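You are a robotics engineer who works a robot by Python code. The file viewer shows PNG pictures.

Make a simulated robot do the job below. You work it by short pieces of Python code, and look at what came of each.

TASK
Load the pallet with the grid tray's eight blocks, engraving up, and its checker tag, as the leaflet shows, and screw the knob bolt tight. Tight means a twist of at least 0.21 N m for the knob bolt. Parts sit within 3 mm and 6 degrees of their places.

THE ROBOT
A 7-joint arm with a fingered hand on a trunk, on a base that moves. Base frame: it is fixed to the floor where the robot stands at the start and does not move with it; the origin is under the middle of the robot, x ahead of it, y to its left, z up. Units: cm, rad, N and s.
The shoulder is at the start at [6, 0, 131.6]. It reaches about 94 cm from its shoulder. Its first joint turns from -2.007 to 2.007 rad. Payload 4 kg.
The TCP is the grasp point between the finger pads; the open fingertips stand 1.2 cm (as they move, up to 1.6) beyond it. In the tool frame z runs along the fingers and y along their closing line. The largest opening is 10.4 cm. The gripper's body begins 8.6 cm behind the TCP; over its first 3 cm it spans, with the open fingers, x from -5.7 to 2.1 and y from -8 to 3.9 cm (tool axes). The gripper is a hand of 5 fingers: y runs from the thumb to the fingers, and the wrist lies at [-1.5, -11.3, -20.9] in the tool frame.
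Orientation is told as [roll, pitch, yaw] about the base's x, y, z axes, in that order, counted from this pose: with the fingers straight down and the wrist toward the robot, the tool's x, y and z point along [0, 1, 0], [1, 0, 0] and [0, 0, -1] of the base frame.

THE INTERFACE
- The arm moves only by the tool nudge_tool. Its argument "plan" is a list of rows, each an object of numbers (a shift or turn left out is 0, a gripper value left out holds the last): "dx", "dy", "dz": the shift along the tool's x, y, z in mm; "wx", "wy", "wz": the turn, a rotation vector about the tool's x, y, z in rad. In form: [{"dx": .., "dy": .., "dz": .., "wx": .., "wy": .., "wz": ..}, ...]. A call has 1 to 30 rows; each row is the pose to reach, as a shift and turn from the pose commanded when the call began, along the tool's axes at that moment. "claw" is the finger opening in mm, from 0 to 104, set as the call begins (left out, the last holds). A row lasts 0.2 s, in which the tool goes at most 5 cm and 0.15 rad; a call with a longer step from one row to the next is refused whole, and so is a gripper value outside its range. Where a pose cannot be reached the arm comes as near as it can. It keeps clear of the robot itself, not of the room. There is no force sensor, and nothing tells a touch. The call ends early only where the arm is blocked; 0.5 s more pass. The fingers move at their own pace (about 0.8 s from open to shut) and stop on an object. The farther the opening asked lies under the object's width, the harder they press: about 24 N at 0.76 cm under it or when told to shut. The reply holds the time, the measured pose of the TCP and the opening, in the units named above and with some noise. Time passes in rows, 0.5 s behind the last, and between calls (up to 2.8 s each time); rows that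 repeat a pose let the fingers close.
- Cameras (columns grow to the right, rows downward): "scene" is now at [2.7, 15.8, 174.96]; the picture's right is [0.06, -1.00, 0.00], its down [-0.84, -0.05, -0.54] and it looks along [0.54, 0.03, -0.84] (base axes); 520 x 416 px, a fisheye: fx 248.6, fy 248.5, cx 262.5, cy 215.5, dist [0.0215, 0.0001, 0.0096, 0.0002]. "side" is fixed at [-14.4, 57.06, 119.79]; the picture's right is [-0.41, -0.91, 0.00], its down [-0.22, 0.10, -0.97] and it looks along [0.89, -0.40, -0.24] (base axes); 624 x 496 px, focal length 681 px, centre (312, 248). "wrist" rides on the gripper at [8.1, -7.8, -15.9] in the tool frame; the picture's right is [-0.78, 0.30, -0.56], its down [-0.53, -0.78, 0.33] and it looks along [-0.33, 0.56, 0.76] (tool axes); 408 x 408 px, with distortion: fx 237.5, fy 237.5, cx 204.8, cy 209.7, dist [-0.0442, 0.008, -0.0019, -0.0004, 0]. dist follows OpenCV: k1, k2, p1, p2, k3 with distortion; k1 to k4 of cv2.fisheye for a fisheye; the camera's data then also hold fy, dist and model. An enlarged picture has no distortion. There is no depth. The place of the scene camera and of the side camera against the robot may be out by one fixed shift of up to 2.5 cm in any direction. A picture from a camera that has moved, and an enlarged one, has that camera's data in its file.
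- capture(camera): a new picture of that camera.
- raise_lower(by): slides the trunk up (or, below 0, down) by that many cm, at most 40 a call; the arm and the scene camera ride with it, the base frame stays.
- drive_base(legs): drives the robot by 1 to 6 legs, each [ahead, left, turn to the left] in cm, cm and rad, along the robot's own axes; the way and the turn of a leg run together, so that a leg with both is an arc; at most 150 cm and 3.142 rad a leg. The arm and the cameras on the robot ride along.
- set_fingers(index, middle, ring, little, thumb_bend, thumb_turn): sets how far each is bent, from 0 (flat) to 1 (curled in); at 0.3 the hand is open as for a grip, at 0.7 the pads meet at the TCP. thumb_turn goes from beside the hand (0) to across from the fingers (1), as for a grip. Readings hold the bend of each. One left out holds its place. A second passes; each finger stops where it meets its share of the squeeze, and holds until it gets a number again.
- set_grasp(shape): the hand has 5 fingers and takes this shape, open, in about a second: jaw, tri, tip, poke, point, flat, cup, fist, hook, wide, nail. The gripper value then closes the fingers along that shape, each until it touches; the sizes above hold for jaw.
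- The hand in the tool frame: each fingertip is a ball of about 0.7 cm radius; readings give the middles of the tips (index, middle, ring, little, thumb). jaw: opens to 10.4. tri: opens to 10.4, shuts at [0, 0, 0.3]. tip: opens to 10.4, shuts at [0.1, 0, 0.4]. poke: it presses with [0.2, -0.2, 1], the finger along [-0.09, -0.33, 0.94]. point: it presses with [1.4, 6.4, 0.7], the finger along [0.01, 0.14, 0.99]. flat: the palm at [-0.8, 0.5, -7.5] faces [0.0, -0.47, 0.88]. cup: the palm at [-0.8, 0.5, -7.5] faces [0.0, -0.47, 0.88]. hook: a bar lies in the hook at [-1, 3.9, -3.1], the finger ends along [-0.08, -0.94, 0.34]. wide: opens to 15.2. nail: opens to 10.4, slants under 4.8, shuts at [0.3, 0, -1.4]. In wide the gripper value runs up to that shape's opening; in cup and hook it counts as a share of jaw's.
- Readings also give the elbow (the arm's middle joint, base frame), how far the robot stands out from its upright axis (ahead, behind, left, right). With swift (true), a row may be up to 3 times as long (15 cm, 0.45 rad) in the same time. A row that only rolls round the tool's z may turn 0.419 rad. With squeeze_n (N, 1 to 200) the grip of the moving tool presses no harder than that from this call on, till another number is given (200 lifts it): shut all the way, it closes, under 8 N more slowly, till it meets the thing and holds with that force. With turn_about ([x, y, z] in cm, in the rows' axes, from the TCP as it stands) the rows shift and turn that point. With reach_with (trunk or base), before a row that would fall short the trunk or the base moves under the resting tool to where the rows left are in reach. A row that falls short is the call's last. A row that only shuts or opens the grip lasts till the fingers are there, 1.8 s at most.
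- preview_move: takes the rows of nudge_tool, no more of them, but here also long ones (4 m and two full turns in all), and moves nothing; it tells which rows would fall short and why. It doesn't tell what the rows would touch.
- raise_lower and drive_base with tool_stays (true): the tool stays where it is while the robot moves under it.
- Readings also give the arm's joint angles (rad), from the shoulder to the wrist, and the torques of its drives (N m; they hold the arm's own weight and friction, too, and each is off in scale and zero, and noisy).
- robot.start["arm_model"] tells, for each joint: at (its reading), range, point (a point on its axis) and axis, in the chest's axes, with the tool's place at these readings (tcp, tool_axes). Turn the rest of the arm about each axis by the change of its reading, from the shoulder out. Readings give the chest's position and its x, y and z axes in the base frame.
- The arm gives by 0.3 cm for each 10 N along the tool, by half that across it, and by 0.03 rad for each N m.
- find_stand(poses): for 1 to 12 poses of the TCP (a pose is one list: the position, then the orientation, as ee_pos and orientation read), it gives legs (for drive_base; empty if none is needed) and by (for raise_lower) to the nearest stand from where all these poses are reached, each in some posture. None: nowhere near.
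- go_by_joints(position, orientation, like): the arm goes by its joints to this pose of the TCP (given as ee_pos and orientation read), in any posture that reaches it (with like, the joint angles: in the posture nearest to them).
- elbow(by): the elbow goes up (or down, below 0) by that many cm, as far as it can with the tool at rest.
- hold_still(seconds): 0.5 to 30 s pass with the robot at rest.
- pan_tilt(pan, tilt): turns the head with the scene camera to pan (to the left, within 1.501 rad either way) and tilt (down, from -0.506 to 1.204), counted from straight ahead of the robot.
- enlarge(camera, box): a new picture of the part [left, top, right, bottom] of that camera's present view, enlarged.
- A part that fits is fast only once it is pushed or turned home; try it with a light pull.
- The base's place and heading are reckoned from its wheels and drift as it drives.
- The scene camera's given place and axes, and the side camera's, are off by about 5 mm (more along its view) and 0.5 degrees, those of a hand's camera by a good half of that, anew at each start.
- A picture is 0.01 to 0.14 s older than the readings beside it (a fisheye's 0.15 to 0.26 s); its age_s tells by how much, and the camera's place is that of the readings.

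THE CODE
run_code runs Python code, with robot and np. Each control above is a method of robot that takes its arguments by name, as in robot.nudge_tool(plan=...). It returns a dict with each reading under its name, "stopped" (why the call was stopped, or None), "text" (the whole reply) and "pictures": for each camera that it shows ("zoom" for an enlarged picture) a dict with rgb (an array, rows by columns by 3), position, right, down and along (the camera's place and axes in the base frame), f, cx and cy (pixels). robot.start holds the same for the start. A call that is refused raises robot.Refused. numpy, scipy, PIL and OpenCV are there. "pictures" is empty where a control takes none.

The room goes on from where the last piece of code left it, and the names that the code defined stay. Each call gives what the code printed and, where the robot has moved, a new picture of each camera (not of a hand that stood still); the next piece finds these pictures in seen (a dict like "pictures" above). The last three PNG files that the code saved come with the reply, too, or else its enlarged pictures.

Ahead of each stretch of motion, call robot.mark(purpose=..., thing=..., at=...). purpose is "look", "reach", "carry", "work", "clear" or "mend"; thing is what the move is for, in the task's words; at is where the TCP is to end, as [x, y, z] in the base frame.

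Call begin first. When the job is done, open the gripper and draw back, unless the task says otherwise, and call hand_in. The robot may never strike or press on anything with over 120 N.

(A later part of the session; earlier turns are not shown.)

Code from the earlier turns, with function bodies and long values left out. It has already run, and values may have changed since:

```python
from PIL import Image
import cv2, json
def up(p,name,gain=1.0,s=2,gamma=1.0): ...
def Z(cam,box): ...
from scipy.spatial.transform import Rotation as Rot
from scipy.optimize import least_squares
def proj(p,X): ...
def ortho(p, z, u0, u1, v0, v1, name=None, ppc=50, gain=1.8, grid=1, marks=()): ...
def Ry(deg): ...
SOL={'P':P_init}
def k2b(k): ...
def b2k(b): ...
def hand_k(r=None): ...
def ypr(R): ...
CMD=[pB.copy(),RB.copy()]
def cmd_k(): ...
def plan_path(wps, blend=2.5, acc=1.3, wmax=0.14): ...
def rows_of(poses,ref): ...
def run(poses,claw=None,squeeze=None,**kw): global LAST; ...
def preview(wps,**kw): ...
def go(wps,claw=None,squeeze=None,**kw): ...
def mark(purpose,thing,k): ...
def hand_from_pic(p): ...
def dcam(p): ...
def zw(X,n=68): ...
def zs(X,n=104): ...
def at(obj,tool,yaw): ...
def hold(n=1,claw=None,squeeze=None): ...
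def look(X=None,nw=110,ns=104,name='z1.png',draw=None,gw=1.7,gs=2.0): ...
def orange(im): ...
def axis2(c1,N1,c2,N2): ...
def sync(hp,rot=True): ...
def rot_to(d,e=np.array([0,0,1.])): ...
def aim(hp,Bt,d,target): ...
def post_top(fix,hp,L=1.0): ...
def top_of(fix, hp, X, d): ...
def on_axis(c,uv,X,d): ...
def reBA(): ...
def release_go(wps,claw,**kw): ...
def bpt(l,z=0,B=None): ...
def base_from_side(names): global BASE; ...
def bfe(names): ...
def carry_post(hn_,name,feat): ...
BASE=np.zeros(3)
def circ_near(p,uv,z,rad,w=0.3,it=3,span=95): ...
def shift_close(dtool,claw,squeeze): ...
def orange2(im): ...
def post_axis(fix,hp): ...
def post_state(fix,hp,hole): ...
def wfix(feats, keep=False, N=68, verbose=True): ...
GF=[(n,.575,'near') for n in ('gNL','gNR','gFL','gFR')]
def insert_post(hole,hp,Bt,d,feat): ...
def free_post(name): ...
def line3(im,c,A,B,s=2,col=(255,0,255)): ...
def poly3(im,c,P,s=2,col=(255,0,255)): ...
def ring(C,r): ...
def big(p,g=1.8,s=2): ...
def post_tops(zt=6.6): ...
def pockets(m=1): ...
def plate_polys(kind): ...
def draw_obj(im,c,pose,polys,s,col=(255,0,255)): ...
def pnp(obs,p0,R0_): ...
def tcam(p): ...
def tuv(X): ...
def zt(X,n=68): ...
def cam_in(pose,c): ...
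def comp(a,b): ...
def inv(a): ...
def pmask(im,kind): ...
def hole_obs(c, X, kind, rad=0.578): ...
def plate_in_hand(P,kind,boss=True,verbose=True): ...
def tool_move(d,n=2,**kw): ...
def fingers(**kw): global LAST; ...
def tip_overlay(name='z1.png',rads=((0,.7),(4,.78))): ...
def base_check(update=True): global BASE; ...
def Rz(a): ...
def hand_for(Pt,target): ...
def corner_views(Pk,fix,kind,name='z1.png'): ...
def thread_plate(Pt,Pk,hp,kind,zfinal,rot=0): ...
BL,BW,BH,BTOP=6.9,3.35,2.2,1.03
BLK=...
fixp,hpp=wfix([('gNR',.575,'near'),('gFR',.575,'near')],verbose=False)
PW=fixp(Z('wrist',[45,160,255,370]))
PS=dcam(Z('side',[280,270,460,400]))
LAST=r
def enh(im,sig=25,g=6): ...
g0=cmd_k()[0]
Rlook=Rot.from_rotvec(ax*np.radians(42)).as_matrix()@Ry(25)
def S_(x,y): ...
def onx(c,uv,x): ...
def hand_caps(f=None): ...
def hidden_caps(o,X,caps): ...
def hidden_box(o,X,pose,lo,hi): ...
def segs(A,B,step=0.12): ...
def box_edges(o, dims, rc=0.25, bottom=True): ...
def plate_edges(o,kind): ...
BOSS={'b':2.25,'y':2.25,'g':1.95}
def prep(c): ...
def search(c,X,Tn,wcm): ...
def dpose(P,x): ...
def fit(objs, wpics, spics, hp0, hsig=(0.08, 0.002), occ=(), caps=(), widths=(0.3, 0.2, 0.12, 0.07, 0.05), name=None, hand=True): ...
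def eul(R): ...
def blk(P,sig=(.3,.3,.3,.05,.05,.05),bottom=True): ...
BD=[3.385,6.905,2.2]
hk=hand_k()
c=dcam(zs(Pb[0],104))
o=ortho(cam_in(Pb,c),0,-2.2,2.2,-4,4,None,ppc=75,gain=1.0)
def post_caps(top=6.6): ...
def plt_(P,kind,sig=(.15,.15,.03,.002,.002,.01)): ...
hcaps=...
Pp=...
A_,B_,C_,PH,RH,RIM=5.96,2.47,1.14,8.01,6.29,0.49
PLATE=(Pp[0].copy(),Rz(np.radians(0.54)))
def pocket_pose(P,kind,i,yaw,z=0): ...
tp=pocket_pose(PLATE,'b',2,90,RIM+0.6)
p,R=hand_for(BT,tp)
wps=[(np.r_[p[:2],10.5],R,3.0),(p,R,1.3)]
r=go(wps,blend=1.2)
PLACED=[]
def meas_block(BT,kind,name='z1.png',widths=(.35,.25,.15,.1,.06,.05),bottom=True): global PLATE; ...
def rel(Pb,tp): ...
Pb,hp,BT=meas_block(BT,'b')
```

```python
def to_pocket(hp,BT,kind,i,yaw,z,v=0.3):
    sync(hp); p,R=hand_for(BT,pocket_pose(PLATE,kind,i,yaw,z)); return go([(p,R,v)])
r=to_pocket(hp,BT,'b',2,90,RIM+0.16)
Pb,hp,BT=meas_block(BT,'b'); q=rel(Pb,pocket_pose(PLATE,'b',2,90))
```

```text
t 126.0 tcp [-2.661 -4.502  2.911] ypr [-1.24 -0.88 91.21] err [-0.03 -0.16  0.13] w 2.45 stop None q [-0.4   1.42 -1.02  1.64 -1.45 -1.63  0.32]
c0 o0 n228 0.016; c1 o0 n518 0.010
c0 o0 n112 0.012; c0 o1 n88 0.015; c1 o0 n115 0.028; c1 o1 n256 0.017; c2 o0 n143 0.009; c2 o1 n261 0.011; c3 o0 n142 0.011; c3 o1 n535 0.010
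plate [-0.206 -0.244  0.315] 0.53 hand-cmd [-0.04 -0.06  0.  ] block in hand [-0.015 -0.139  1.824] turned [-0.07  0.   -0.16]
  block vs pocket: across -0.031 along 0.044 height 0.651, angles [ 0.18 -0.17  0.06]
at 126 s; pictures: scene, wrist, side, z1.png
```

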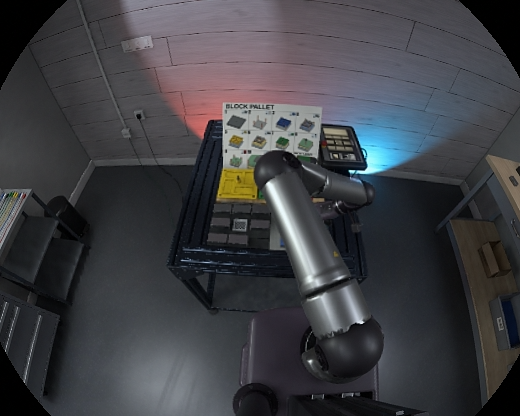

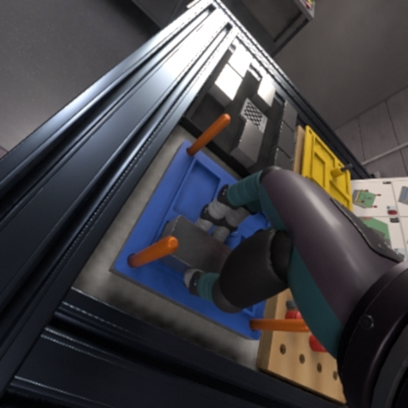

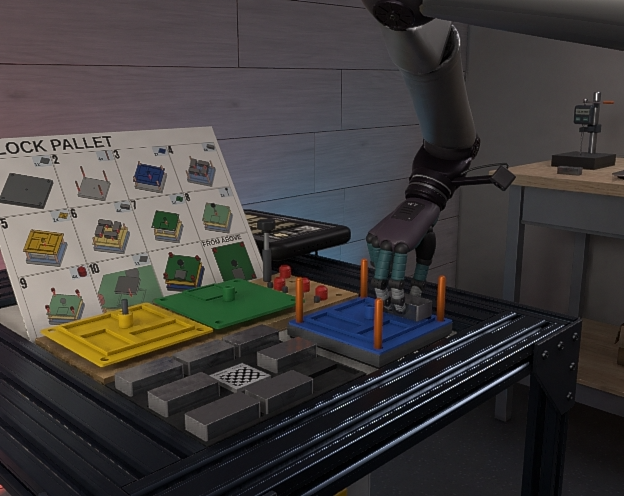

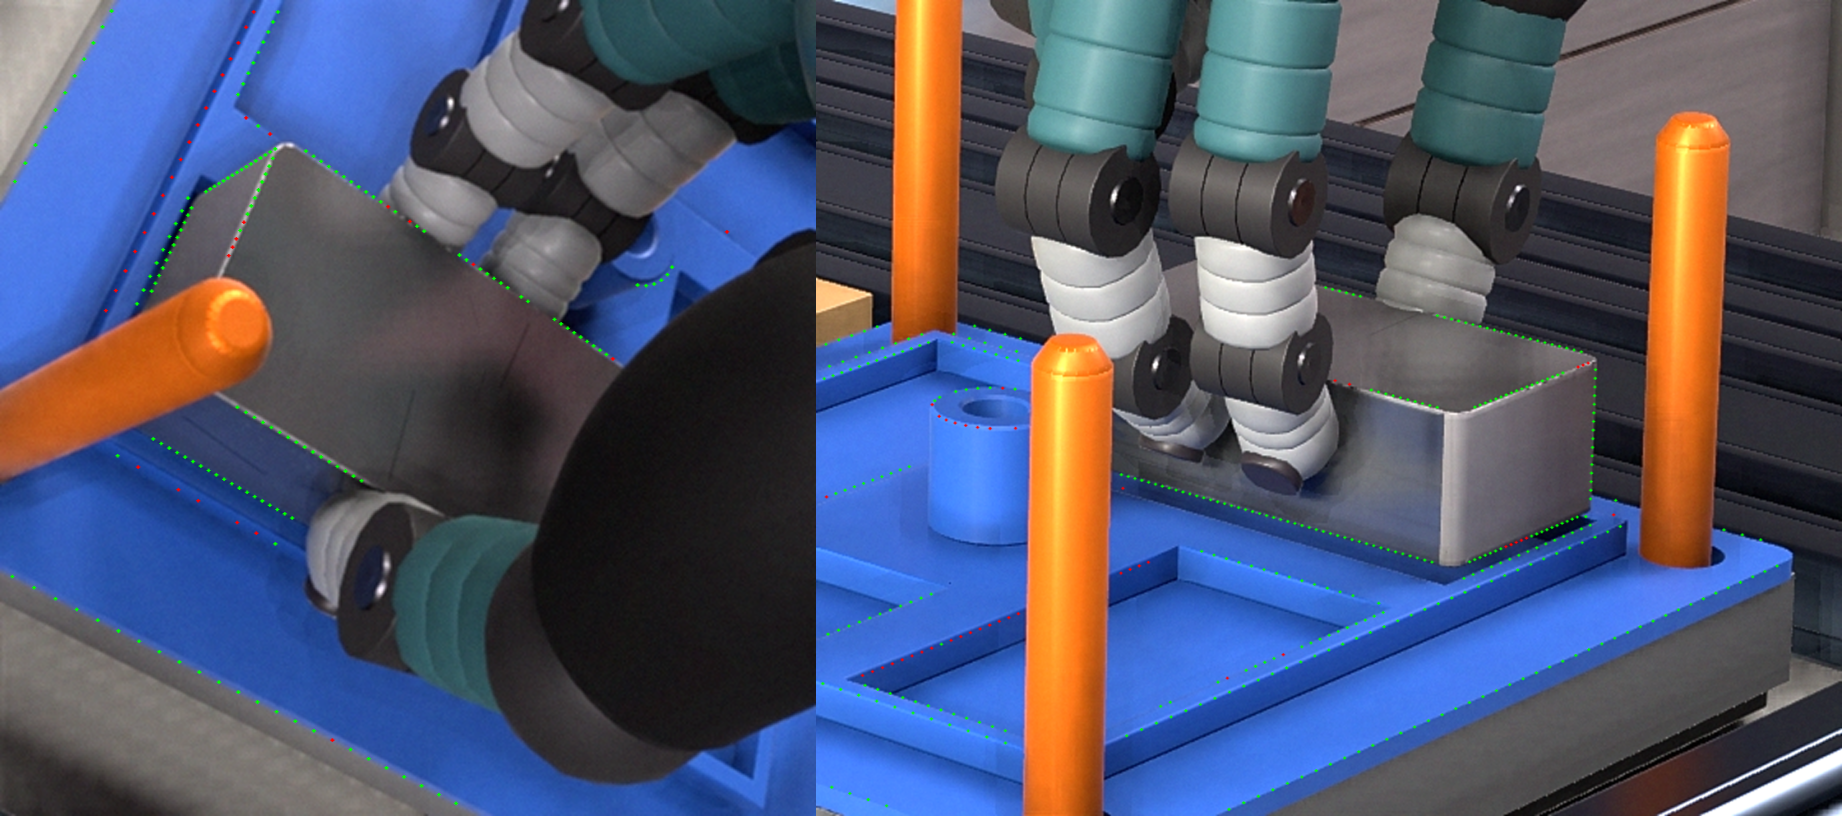

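```python
def down_pocket(hp,BT,kind,i,yaw,z=0.0):
    sync(hp); p,R=hand_for(BT,pocket_pose(PLATE,kind,i,yaw,z)); pc=cmd_k()[0]
    return go([(np.r_[p[:2],pc[2]-0.06],R,0.2),(p,R,0.25)],blend=0)
r=down_pocket(hp,BT,'b',2,90)
Pb,hp,BT=meas_block(BT,'b',bottom=False); q=rel(Pb,pocket_pose(PLATE,'b',2,90))
```

```text
t 127.0 tcp [-2.41  -4.233  2.071] ypr [-1.24 -0.88 91.21] err [ 0.23  0.13 -0.07] w 2.45 stop None q [-0.4   1.43 -1.01  1.63 -1.44 -1.62  0.32]
c0 o0 n238 0.018; c1 o0 n504 0.011
c0 o0 n79 0.007; c0 o1 n82 0.008; c1 o0 n82 0.015; c1 o1 n255 0.016; c2 o0 n74 0.007; c2 o1 n286 0.011; c3 o0 n77 0.010; c3 o1 n529 0.010
plate [-0.201 -0.244  0.314] 0.51 hand-cmd [0.08 0.02 0.06] block in hand [-0.012 -0.143  1.816] turned [-0.16 -0.27 -0.03]
  block vs pocket: across 0.021 along -0.063 height 0.065, angles [-0.04 -0.31  0.06]
at 127 s; pictures: scene, wrist, side, z1.png
```

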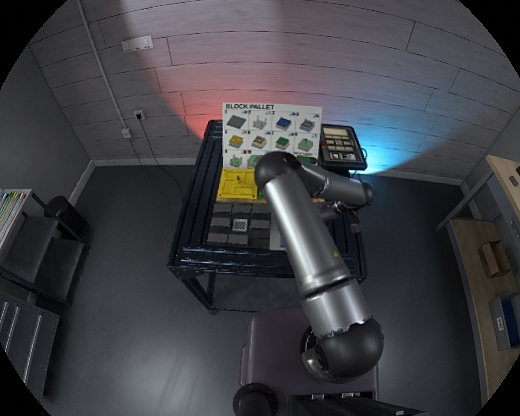

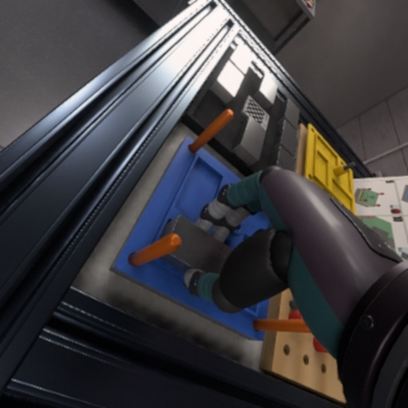

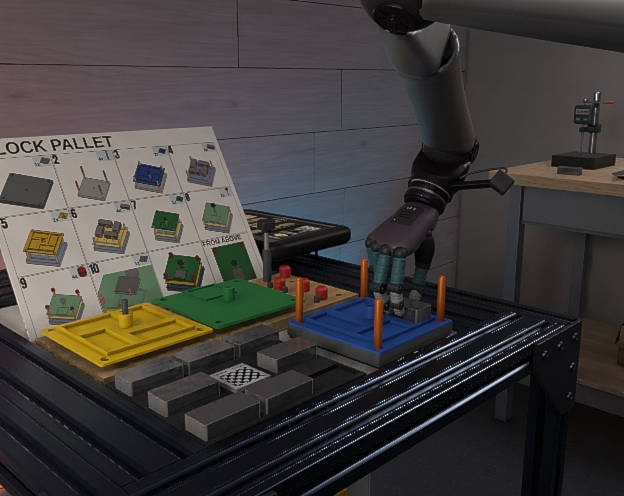

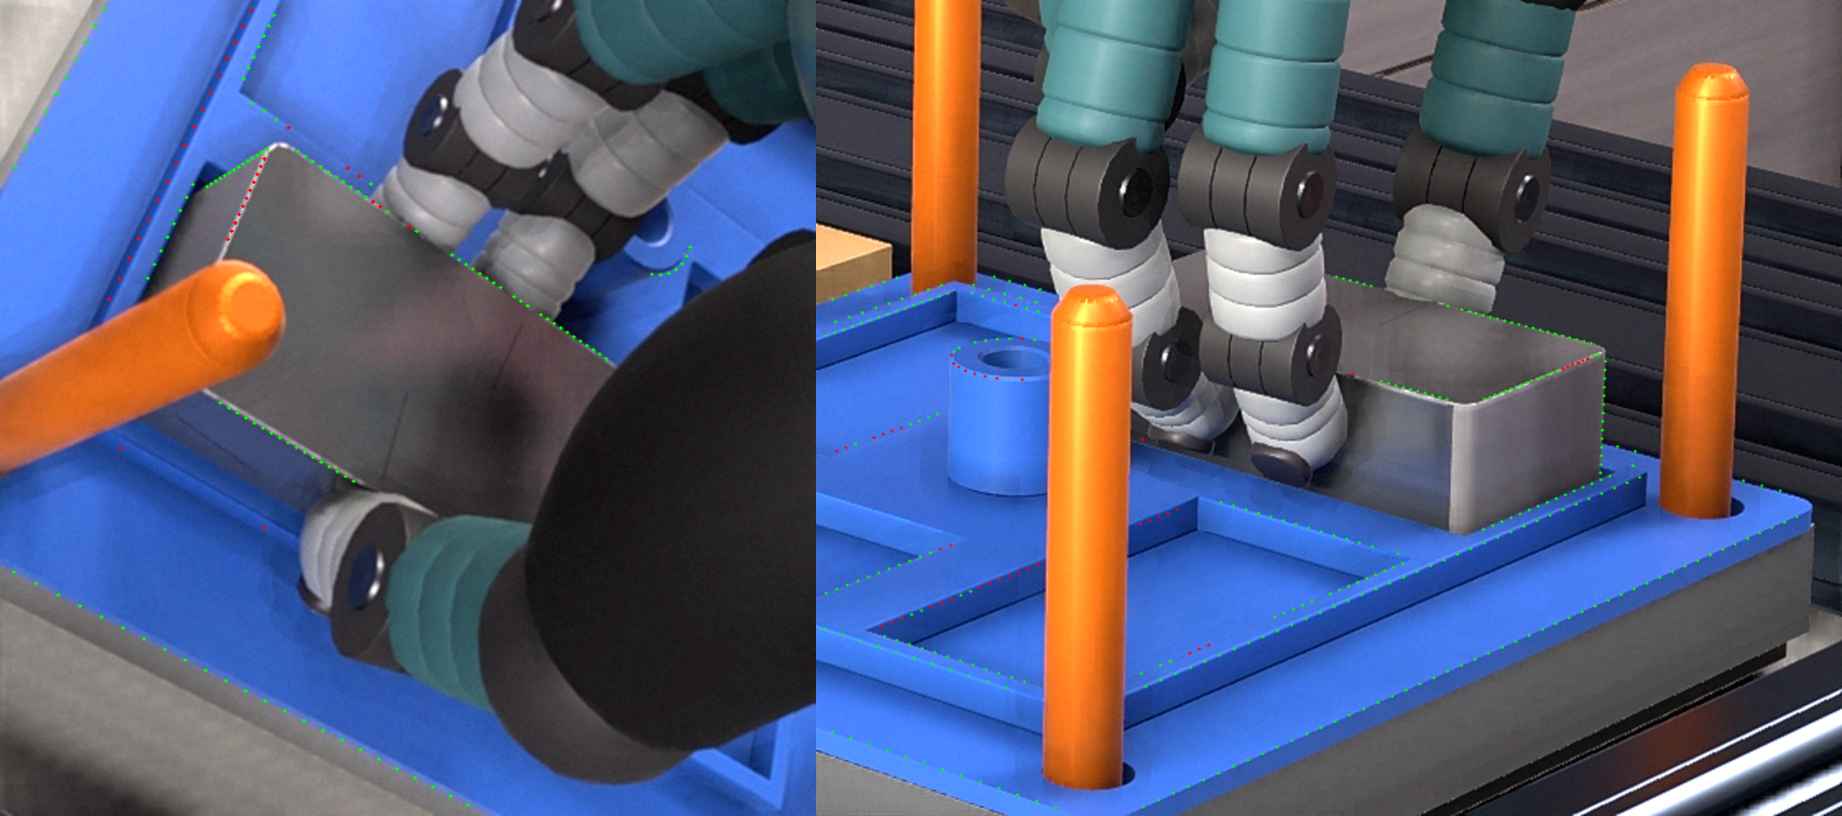

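```python
YF=[('yNR',.575,'near'),('yNL',.575,'near')]
def let_go(name,claw=40,dy=-0.1,rise=2.4):
    p,R=CMD[0].copy(),CMD[1].copy(); pc=cmd_k()[0]
    mark('clear',name,pc+[0,0,rise]); s=R@[0,dy,0]; up_=SOL['Rk']@[0,0,1.]
    return run([(p,R)]+[(p+s+up_*z,R) for z in (0.15*rise,0.55*rise,rise)],claw)
def reach_block(key,name,xoff=0.3,roll=0,ztop=9.0,feats=None,depth=0.30):
    Rg=Rot.from_euler('x',-roll,degrees=True).as_matrix()@Ry(0)
    g=np.array([BLK[key][0]+0.08,BLK[key][1]+xoff,BTOP-depth]); pc=cmd_k()[0]
    mark('reach',name,g)
    r=go([(np.r_[pc[:2],ztop],None,2.2),(np.r_[g[:2],ztop-0.6],Rg,3.8),(g,Rg,1.5)],claw=46,blend=1.8)
    fix,hp=wfix(feats or (YF+GF[:2]),verbose=False)
    e=hp[0]-g; print('pick error',e.round(2))
    return hp,e,g
def grip_block(key,hp,e):
    sync(hp,rot=False)
    if abs(e[2])>0.12 or abs(e[0])>0.22 or abs(e[1])>0.3:
        go([(cmd_k()[0]-e,None,0.3)]); hp=(hp[0]-e,hp[1])
    r=hold(1,claw=0,squeeze=24); print(r['fingertips'][:2],r['fingertips'][4])
    assert 2.0<r['width']<3.4
    return comp(inv(hp),(np.array([*BLK[key],BTOP-BD[2]]),np.eye(3)))
def carry_block(BT,name,kind,i,yaw,ztop=9.6):
    g0=cmd_k()[0]; p,R=hand_for(BT,pocket_pose(PLATE,kind,i,yaw,RIM+0.55))
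    mark('carry',name,p-[0,0,1.05])
    wps=[(np.r_[g0[:2],ztop],None,1.8),(np.r_[p[:2],ztop+0.2],R,3.2),(p,R,1.4)]
    ps=plan_path(wps,blend=1.5,acc=1.1); t=robot.preview_move(plan=rows_of(ps[:30],CMD))['text']
    assert 'every row is in reach' in t,t
    r=run(ps); print(r['fingertips'][:2],r['fingertips'][4])
    Pb,hp,BT=meas_block(BT,kind); rel(Pb,pocket_pose(PLATE,kind,i,yaw)); return Pb,hp,BT
PLACED.append(pocket_pose(PLATE,'b',2,90))
let_go('first block',39)
hp,e,g=reach_block('mr','second block')
ca,cb=look(nw=200,ns=260,gw=2.2)
```

```text
t 128.9 tcp [-2.482 -4.484  4.531] ypr [-1.18 -0.94 91.26] err [ 0.15 -0.02 -0.01] w 3.99 stop None q [-0.41  1.38 -1.03  1.65 -1.48 -1.64  0.33]
t 133.4 tcp [-0.256 15.846  0.807] ypr [ 0.36 -0.03  0.39] err [ 0.13 -0.03  0.08] w 4.47 stop None q [-1.16  1.29 -0.82  1.91 -0.61 -0.44  1.64]
3 feat; hand [-0.282 15.848  0.838] [ 0.38 -0.08  0.32] vs cmd [ 0.11 -0.03  0.11] dx [ 0.059 -0.018  0.077  0.002 -0.001 -0.002] res 0.3
pick error [ 0.11 -0.03  0.11]
at 133 s; pictures: scene, wrist, side, z1.png
```

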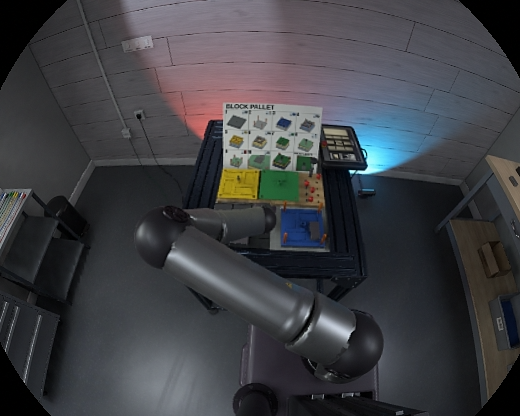

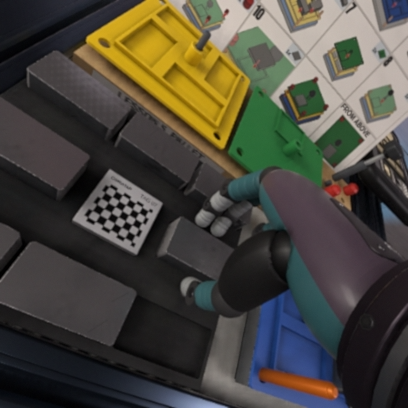

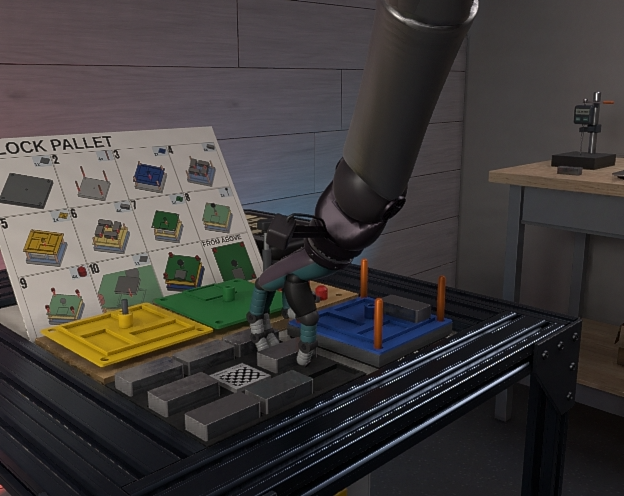

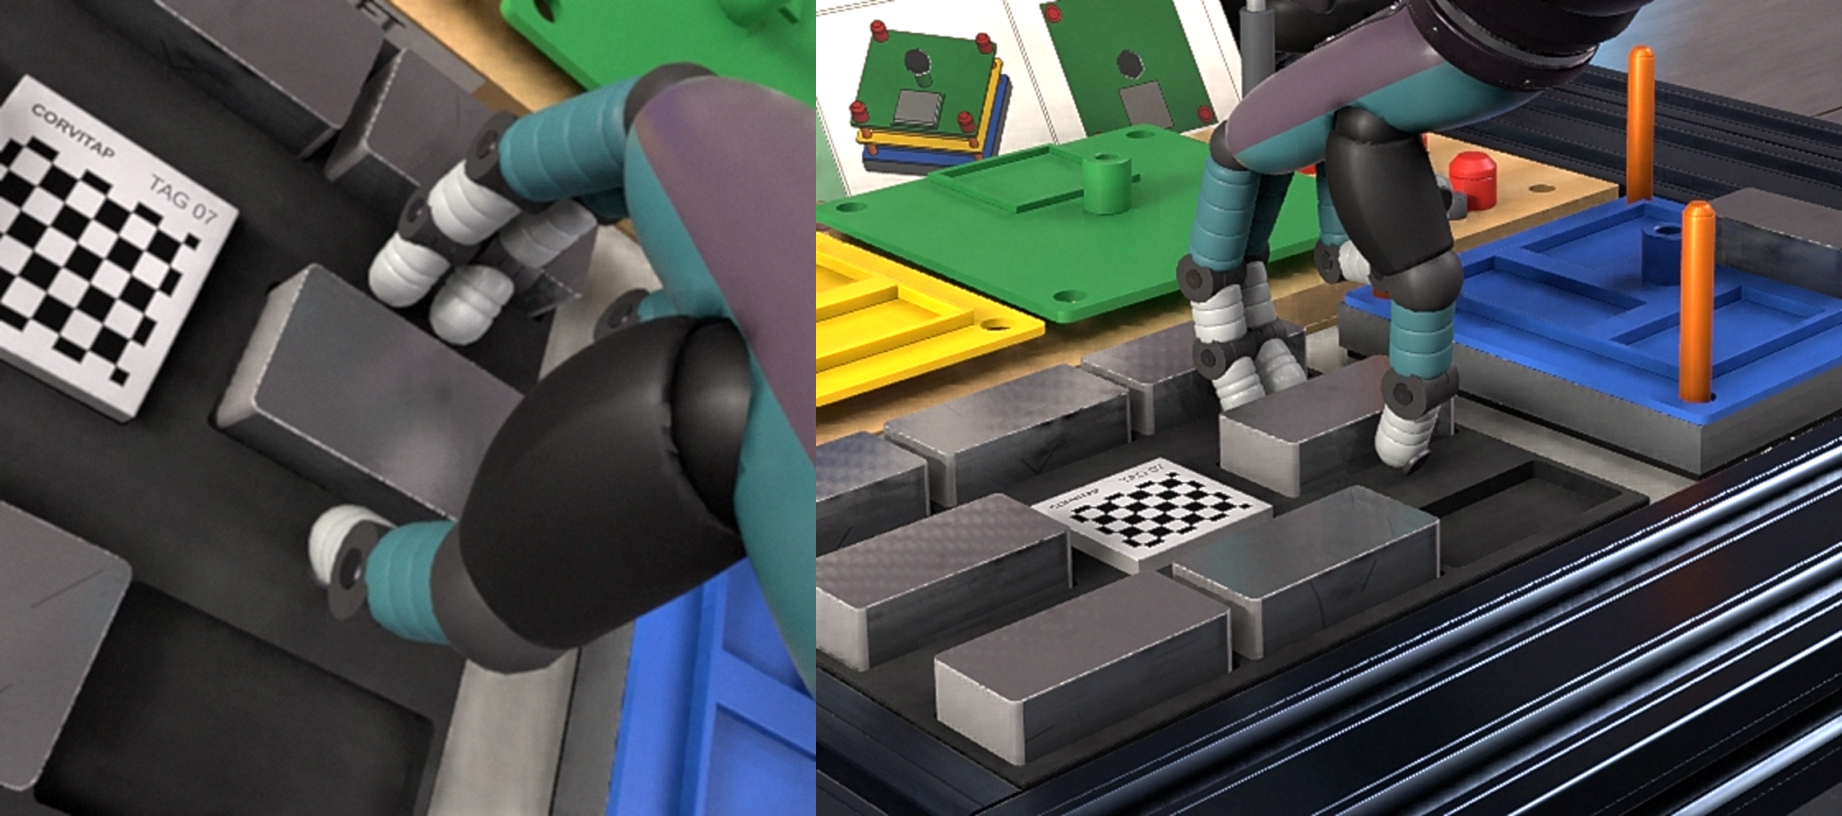

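```python
def grip_block(key,hp,e):
    sync(hp,rot=False); p=CMD[0]-SOL['Rk']@e
    r=run([(p,CMD[1].copy()),(p,CMD[1].copy())],0,24); hp=(hp[0]-e,hp[1])
    print(r['fingertips'][:2],r['fingertips'][4]); assert 2.0<r['width']<3.4
    return comp(inv(hp),(np.array([*BLK[key],BTOP-BD[2]]),np.eye(3)))
BT=grip_block('mr',hp,e)
Pb,hp,BT=carry_block(BT,'second block','b',1,0)
```

```text
t 134.4 tcp [-0.442 15.949  0.737] ypr [ 0.36 -0.15  0.39] err [-0.05  0.07  0.01] w 3.07 stop None q [-1.17  1.3  -0.82  1.91 -0.6  -0.44  1.64]
[[0.91, 2.13, 0.36], [-0.8, 2.15, 0.4]] [0.04, -2.28, 0.32]
t 137.9 tcp [-4.341  2.585  3.244] ypr [0.36 0.02 0.91] err [ 0.02  0.16 -0.01] w 2.68 stop None q [-0.97  1.3  -0.91  2.18 -0.55 -0.82  1.36]
[[0.91, 2.13, 0.36], [-0.9, 2.15, 0.33]] [-0.17, -2.19, 0.3]
c0 o0 n215 0.014; c1 o0 n406 0.010
c0 o0 n91 0.012; c0 o1 n77 0.009; c1 o0 n118 0.016; c1 o1 n233 0.015; c2 o0 n114 0.017; c2 o1 n279 0.010; c3 o0 n120 0.017; c3 o1 n421 0.010
plate [-0.208 -0.245  0.316] 0.65 hand-cmd [ 0.2  -0.03 -0.26] block in hand [-0.341 -0.108  1.735] turned [-0.75  2.45 -3.32]
  block vs pocket: across 0.186 along -0.057 height 0.937, angles [ 2.31 -0.64  3.13]
at 138 s; pictures: scene, wrist, side, z1.png
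```

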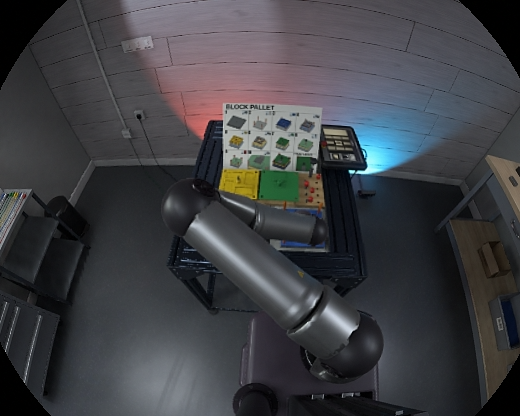

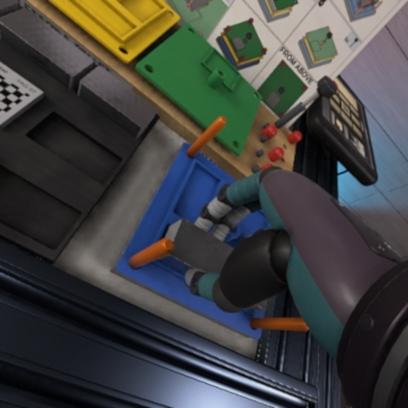

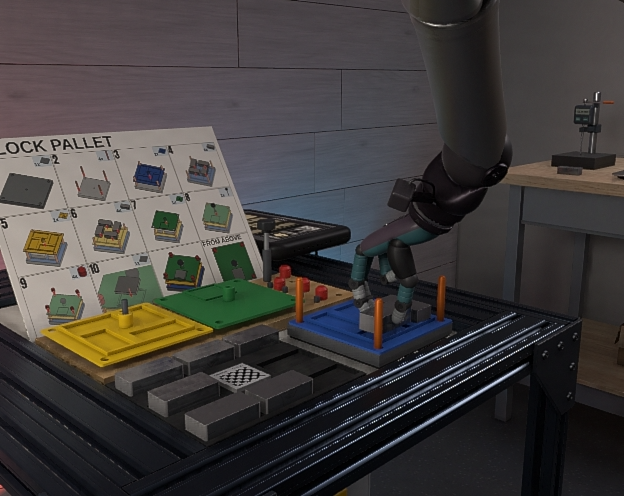

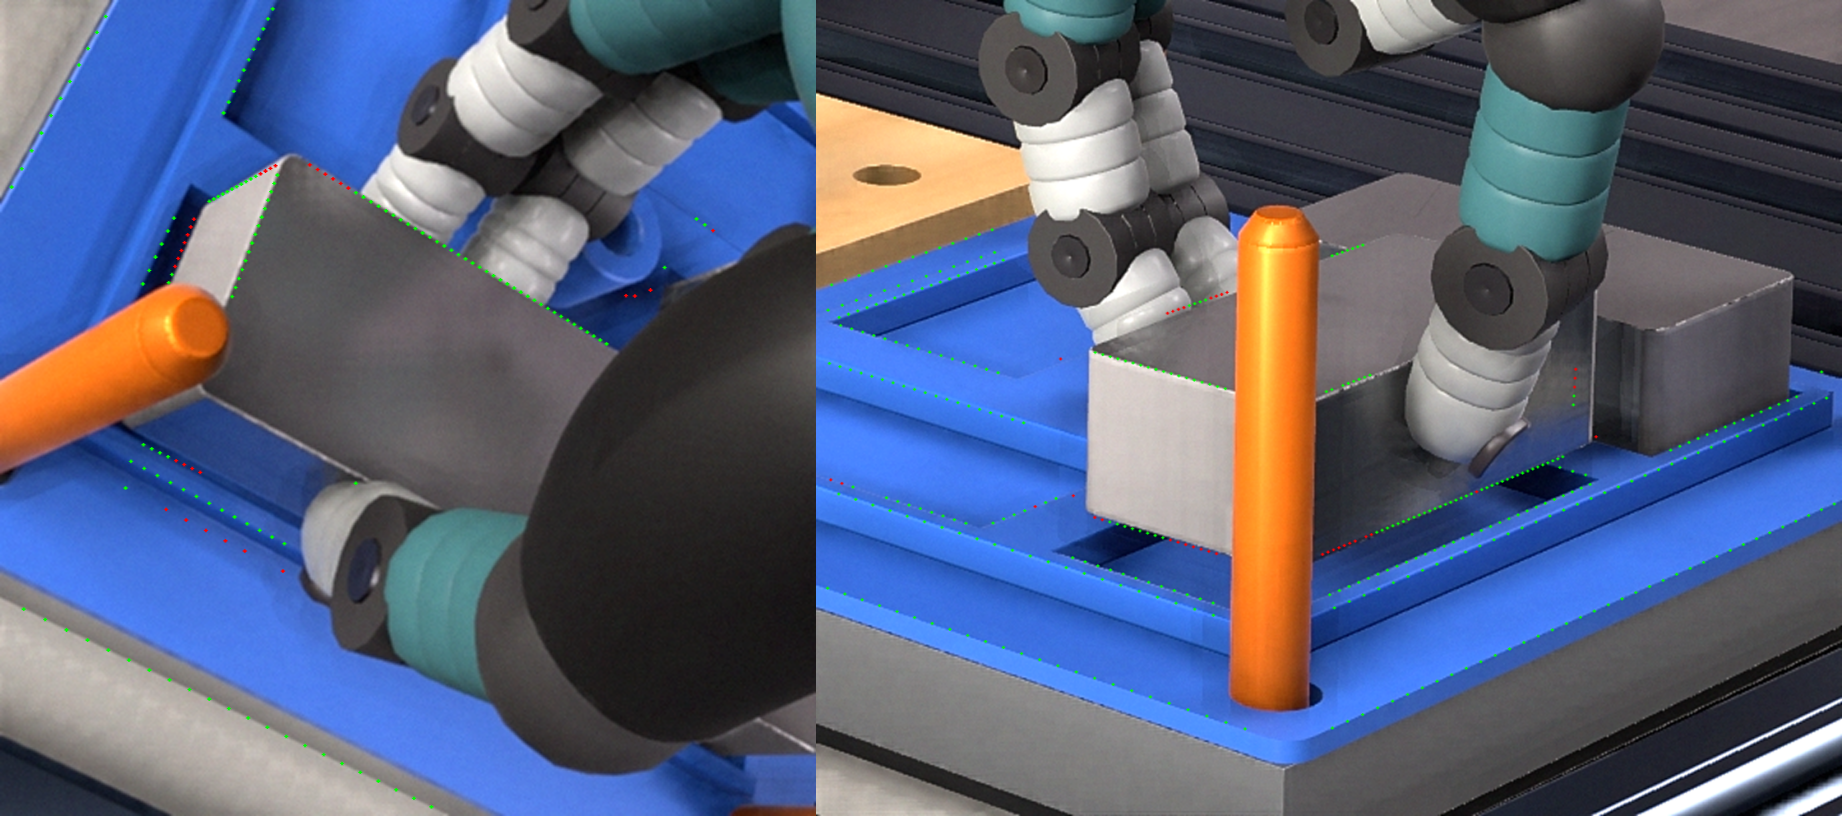

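```python
import io,contextlib,time
def quiet(f,*a,**k):
    with contextlib.redirect_stdout(io.StringIO()): return f(*a,**k)
def inliers(Ps,M,cs,j0,tol=0.03):
    n_=0
    for ci,j,Xl,u,n,ppc in M:
        if j==j0: d=((proj(cs[ci],Ps[j][0]+Xl@Ps[j][1].T)-u)*n).sum(1)/ppc; n_+=np.exp(-.5*(d/tol*1.5)**2).sum()
    return n_
LAND=YF+GF
def hand_now():
    buf=io.StringIO()
    with contextlib.redirect_stdout(buf): fix,hp0=wfix(LAND,verbose=False)
    return hp0,int(buf.getvalue().split()[0])
def meas_block(BT,kind,name='z1.png',bottom=True,starts=9):
    global PLATE
    hp0,nf=hand_now(); Pb=comp(hp0,BT); rng=np.random.default_rng(1)
    w1_=zw(Pb[0]+[0,0,1.2],125); w2_=zw(0.5*(Pb[0]+PLATE[0]),270); s1_=zs(Pb[0]+[0,0,1],104); s2_=zs(PLATE[0]+[0,0,1],180)
    occ=[(P,(-1.75,-3.5,0),(1.75,3.5,2.25)) for P in PLACED]; rimbox=[(PLATE,(-RH,-RH,0),(RH,RH,RIM-0.03))]
    hs=(.03,.0015) if nf>=2 else (.1,.003); best=None
    for k in range(1 if nf>=2 else 6):
        h0=hp0 if k==0 else dpose(hp0,np.r_[rng.normal(0,.1,3),0,0,0])
        Ps,hp1,M,cs=quiet(fit,[plt_(PLATE,kind,(.03,.03,.01,.001,.001,.003))],[w2_],[s2_],h0,hsig=hs,occ=occ+[(Pb,(-2,-3.8,-.1),(2,3.8,2.5))],caps=post_caps(),widths=(.22,.15,.1))
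        sc=inliers(Ps,M,cs,0)
        if best is None or sc>best[0]: best=(sc,hp1,Ps[0])
    _,hp1,PLATE=best; Pb=comp(hp1,BT); res=[]
    for k in range(starts):
        P0=Pb if k==0 else dpose(Pb,np.r_[rng.normal(0,.09,3),rng.normal(0,.02,3)])
        Ps,_,M,cs=quiet(fit,[blk(P0,(.15,.15,.15,.04,.04,.04),bottom)],[w1_],[s1_],hp1,hsig=(.01,.0005),occ=occ+rimbox,caps=post_caps()+[(PLATE[0]+[0,0,.6],PLATE[0]+[0,0,1.3],.93)],widths=(.22,.14,.09,.06,.05))
        res.append((inliers(Ps,M,cs,0),Ps[0]))
    res.sort(key=lambda t:-t[0]); print('landmarks',nf,'scores',[int(t[0]) for t in res])
    Ps,hp1,M,cs=fit([blk(res[0][1],(.1,.1,.1,.03,.03,.03),bottom),plt_(PLATE,kind,(.03,.03,.01,.001,.001,.003))],[w1_,w2_],[s1_,s2_],hp1,hsig=(.03,.0015),occ=occ+rimbox,caps=post_caps(),widths=(.08,.05))
    ims=[big(c,2.4,2) for c in cs]
    for ci,j,Xl,u,n,ppc in M:
        pu=proj(cs[ci],Ps[j][0]+Xl@Ps[j][1].T);d=((pu-u)*n).sum(1)/ppc
        for q,dd in zip(pu,d): cv2.circle(ims[ci],(int(q[0]*32-8),int(q[1]*32-8)),20,(0,255,0) if abs(dd)<.03 else (255,0,0),-1,cv2.LINE_AA,4)
    Image.fromarray(np.hstack([ims[0],cv2.resize(ims[2],(1026,816),interpolation=cv2.INTER_AREA)])).save(name)
    PLATE=Ps[1]; BT2=comp(inv(hp1),Ps[0])
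    print('plate',PLATE[0],eul(PLATE[1])[2],'hand-cmd',(hp1[0]-cmd_k()[0]).round(2),'block in hand',BT2[0],'turned',np.degrees(Rot.from_matrix(BT2[1]@BT[1].T).as_rotvec()).round(2))
    return Ps[0],hp1,BT2
t0=time.time()
PLATE=(np.array([-0.203,-0.243,0.315]),Rz(np.radians(.52)))
BT=(np.array([-0.3,-0.1,1.88]),Ry(0).T)
Pb,hp,BT=meas_block(BT,'b'); q=rel(Pb,pocket_pose(PLATE,'b',1,0)); print(time.time()-t0)
```

```text
landmarks 3 scores [204, 204, 203, 203, 203, 203, 203, 202, 202]
c0 o0 n110 0.007; c0 o1 n85 0.010; c1 o0 n104 0.028; c1 o1 n271 0.017; c2 o0 n153 0.009; c2 o1 n284 0.011; c3 o0 n152 0.010; c3 o1 n425 0.010
plate [-0.206 -0.249  0.315] 0.62 hand-cmd [-0.13  0.03  0.02] block in hand [-0.45  -0.015  1.91 ] turned [-0.1   0.31 -1.52]
  block vs pocket: across -0.054 along -0.100 height 1.047, angles [ 0.67 -0.17  1.79]
23.481406211853027
at 138 s; pictures: z1.png
```

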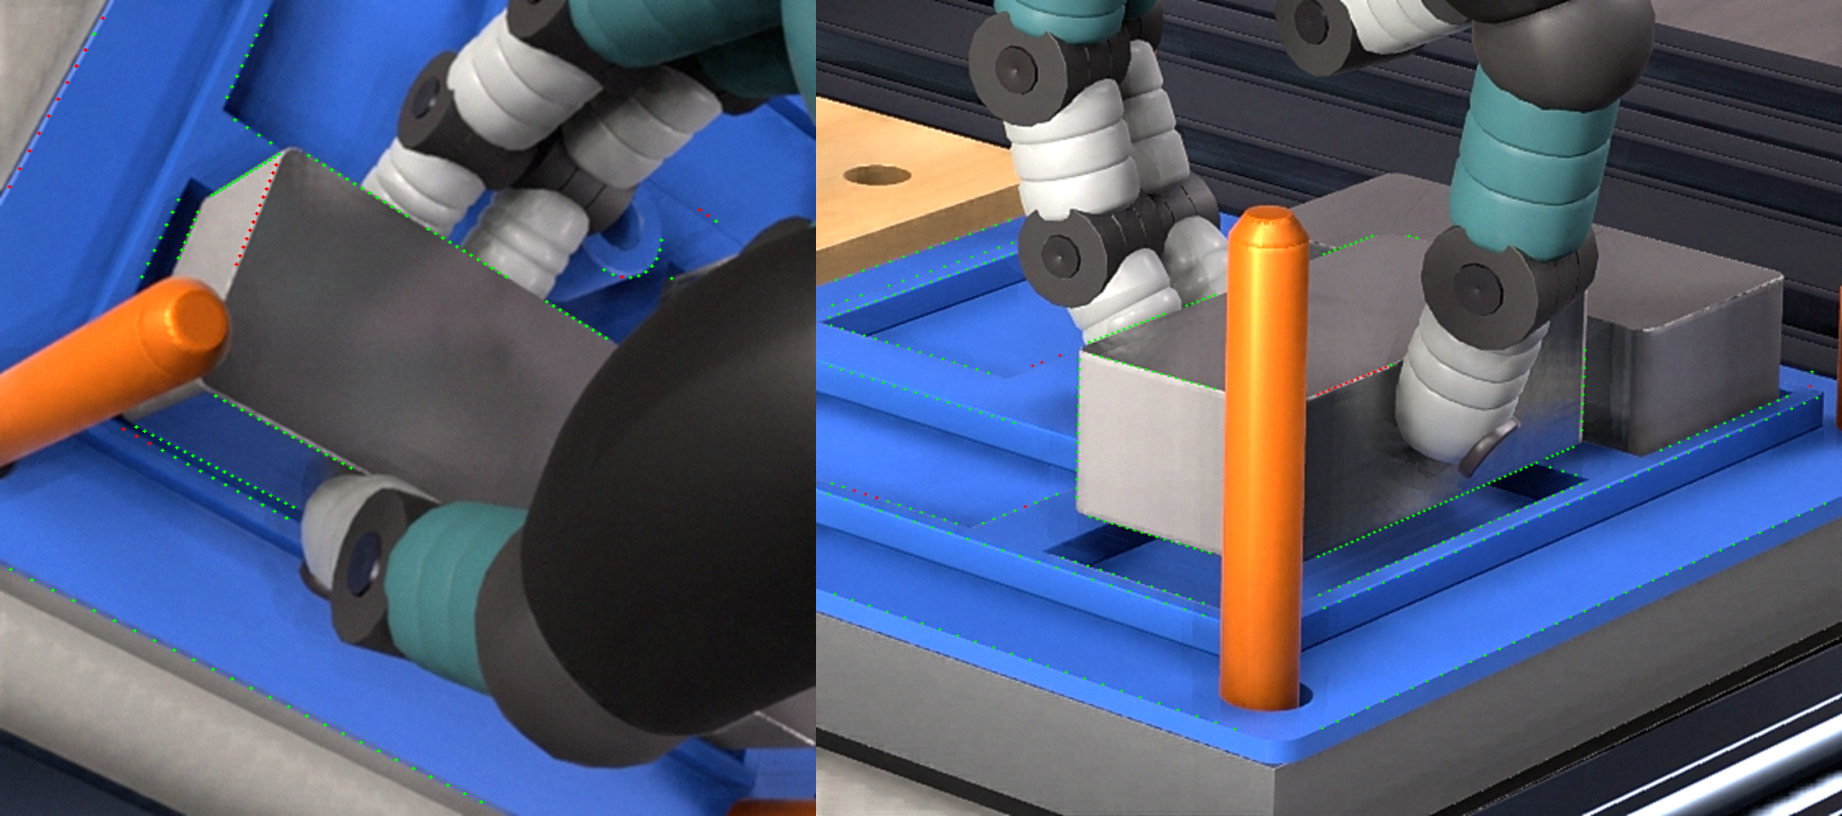

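```python
def zoom_offset(cam,b1,b2):
    a=Z(cam,b1);b=Z(cam,b2); Hh,W_=a['rgb'].shape[:2]
    X,Y=np.meshgrid(np.arange(W_)+.5,np.arange(Hh)+.5)
    mx=(X-a['cx'])/a['f']*b['f']+b['cx']-.5; my=(Y-a['cy'])/a['f']*b['f']+b['cy']-.5
    w=cv2.remap(b['rgb'].astype(np.float32).mean(-1),mx.astype(np.float32),my.astype(np.float32),cv2.INTER_CUBIC)
    A=cv2.GaussianBlur(a['rgb'].astype(np.float32).mean(-1),(0,0),a['f']/b['f']*.6)
    _,Mx=cv2.findTransformECC(A,w,np.eye(2,3,dtype=np.float32),cv2.MOTION_TRANSLATION); s=a['f']/b['f']
    print(cam,'shift',Mx[:,2],'ratio',round(s,2),'=> per pixel',Mx[:,2]/(s-1))
zoom_offset('wrist',[140,190,210,260],[40,100,310,370]); zoom_offset('side',[330,270,434,353],[200,150,560,436])
r=to_pocket(hp,BT,'b',1,0,RIM+0.16)
Pb,hp,BT=meas_block(BT,'b',starts=4); q=rel(Pb,pocket_pose(PLATE,'b',1,0))
```

```text
wrist shift [ 0.176 -0.392] ratio 3.98 => per pixel [ 0.059 -0.132]
side shift [ 0.027 -0.415] ratio 3.45 => per pixel [ 0.011 -0.169]
t 138.7 tcp [-4.402  2.565  2.764] ypr [-0.38  0.14 -0.64] err [ 0.02 -0.01 -0.11] w 2.66 stop None q [-0.98  1.3  -0.9   2.17 -0.52 -0.78  1.37]
landmarks 4 scores [192, 191, 191, 191]
c0 o0 n103 0.012; c0 o1 n81 0.007; c1 o0 n101 0.015; c1 o1 n258 0.017; c2 o0 n141 0.006; c2 o1 n282 0.011; c3 o0 n148 0.010; c3 o1 n408 0.010
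plate [-0.206 -0.247  0.315] 0.61 hand-cmd [ 0.05 -0.01 -0.01] block in hand [-0.403 -0.035  1.894] turned [ 0.43 -0.18  1.44]
  block vs pocket: across 0.036 along 0.041 height 0.659, angles [-0.06  0.2  -1.2 ]
at 139 s; pictures: scene, wrist, side, z1.png
```

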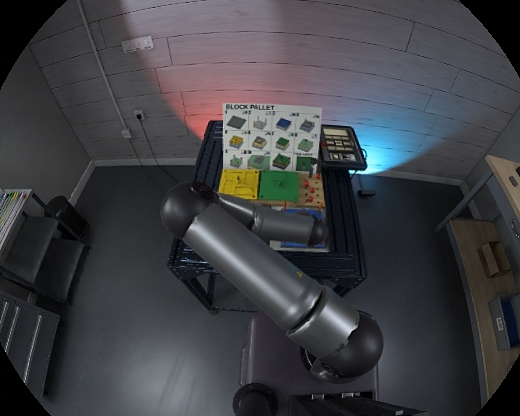

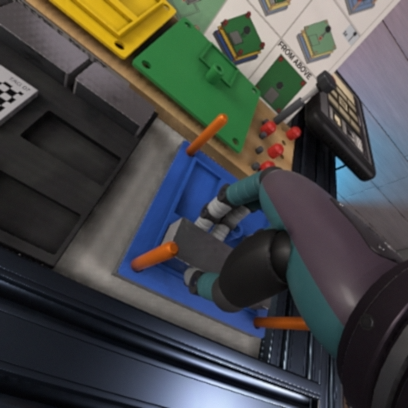

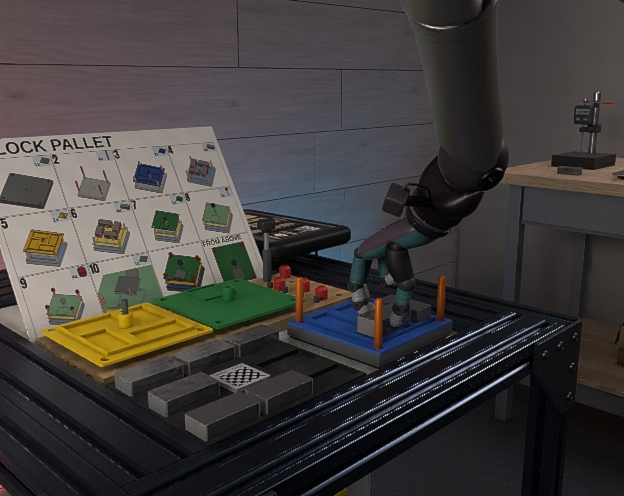

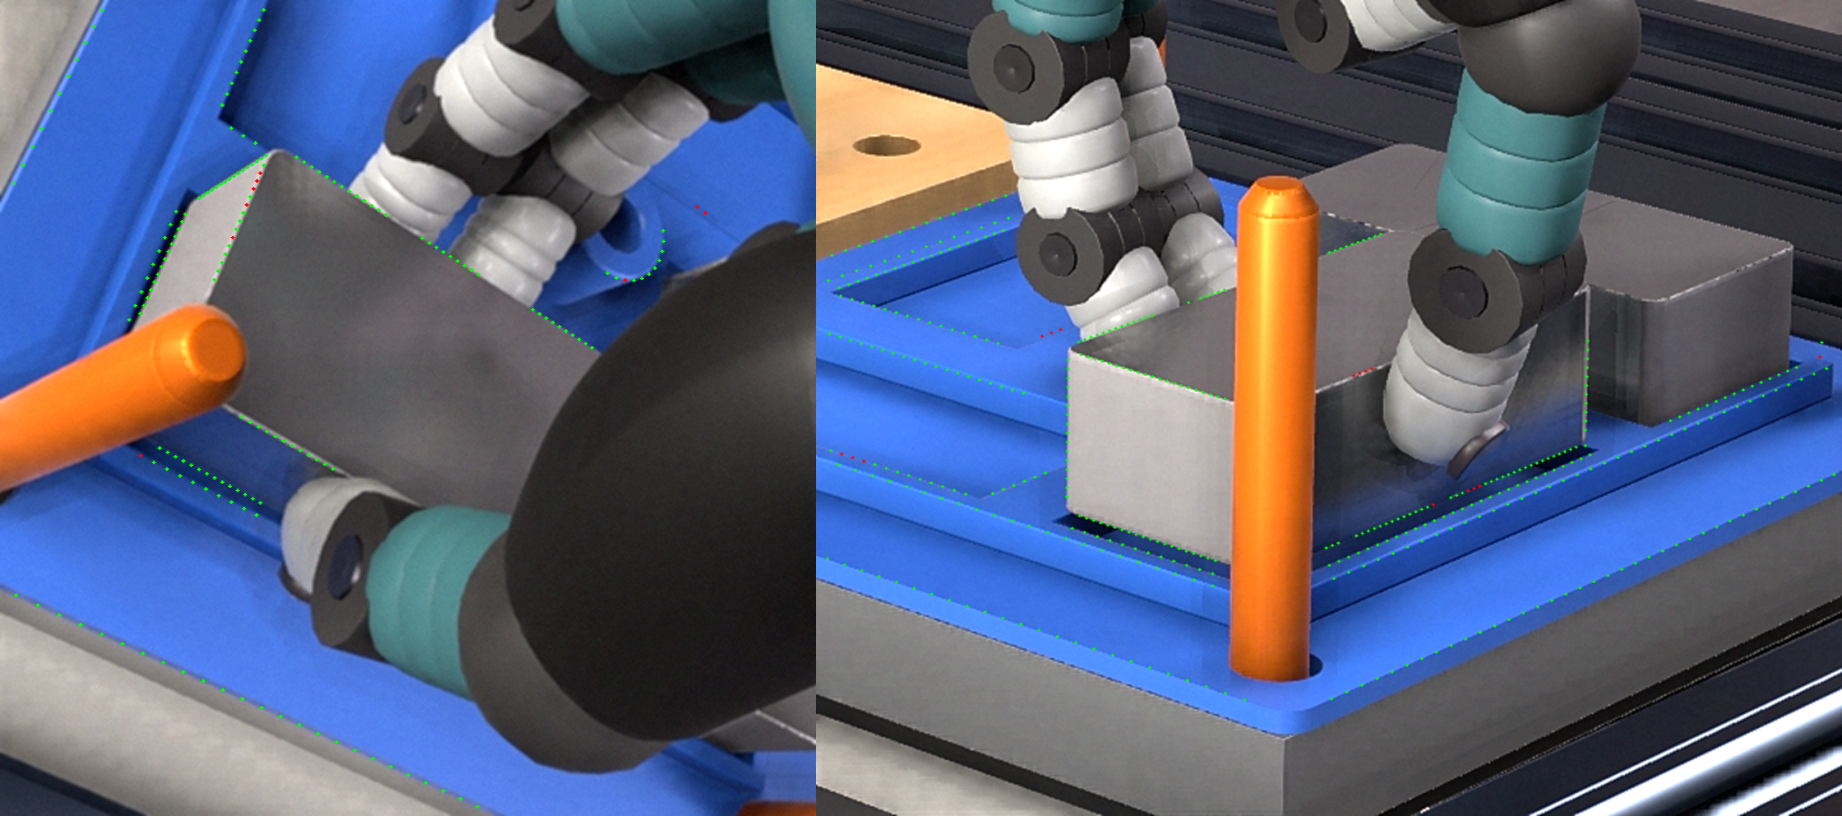

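```python
print(LAST['fingertips'])
def down_pocket(hp,BT,kind,i,yaw,z=0.0):
    sync(hp); p,R=hand_for(BT,pocket_pose(PLATE,kind,i,yaw,z)); pc=cmd_k()[0]
    a=(k2b(np.r_[p[:2],pc[2]-0.03]),SOL['Rk']@R)
    return run([a]+[(k2b(np.r_[p[:2],pc[2]+(p[2]-pc[2])*t]),a[1]) for t in (0.2,0.5,0.8,1)])
r=down_pocket(hp,BT,'b',1,0); print(r['fingertips'])
Pb,hp,BT=meas_block(BT,'b',bottom=False,starts=4); q=rel(Pb,pocket_pose(PLATE,'b',1,0))
```

```text
[[0.91, 2.13, 0.36], [-0.86, 2.07, 0.33], [-2.5, -0.39, -6.5], [-3.77, -0.53, -7.09], [0.03, -2.22, 0.28]]
t 140.0 tcp [-4.331  2.528  2.604] ypr [-0.21  0.08  0.22] err [0.09 0.   0.39] w 2.67 stop None q [-0.98  1.31 -0.89  2.17 -0.52 -0.8   1.36]
[[0.91, 2.13, 0.36], [-0.94, 2.06, 0.35], [-2.5, -0.39, -6.5], [-3.77, -0.53, -7.09], [0.01, -2.12, 0.24]]
landmarks 3 scores [126, 125, 125, 124]
c0 o0 n69 0.009; c0 o1 n76 0.012; c1 o0 n69 0.024; c1 o1 n248 0.016; c2 o0 n79 0.008; c2 o1 n275 0.006; c3 o0 n82 0.009; c3 o1 n406 0.010
plate [-0.207 -0.246  0.313] 0.65 hand-cmd [-0.01 -0.04  0.36] block in hand [-0.412  0.006  1.894] turned [ 0.95  0.72 -0.64]
  block vs pocket: across 0.019 along -0.052 height 0.367, angles [0.6  1.36 0.3 ]
at 140 s; pictures: scene, wrist, side, z1.png
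```

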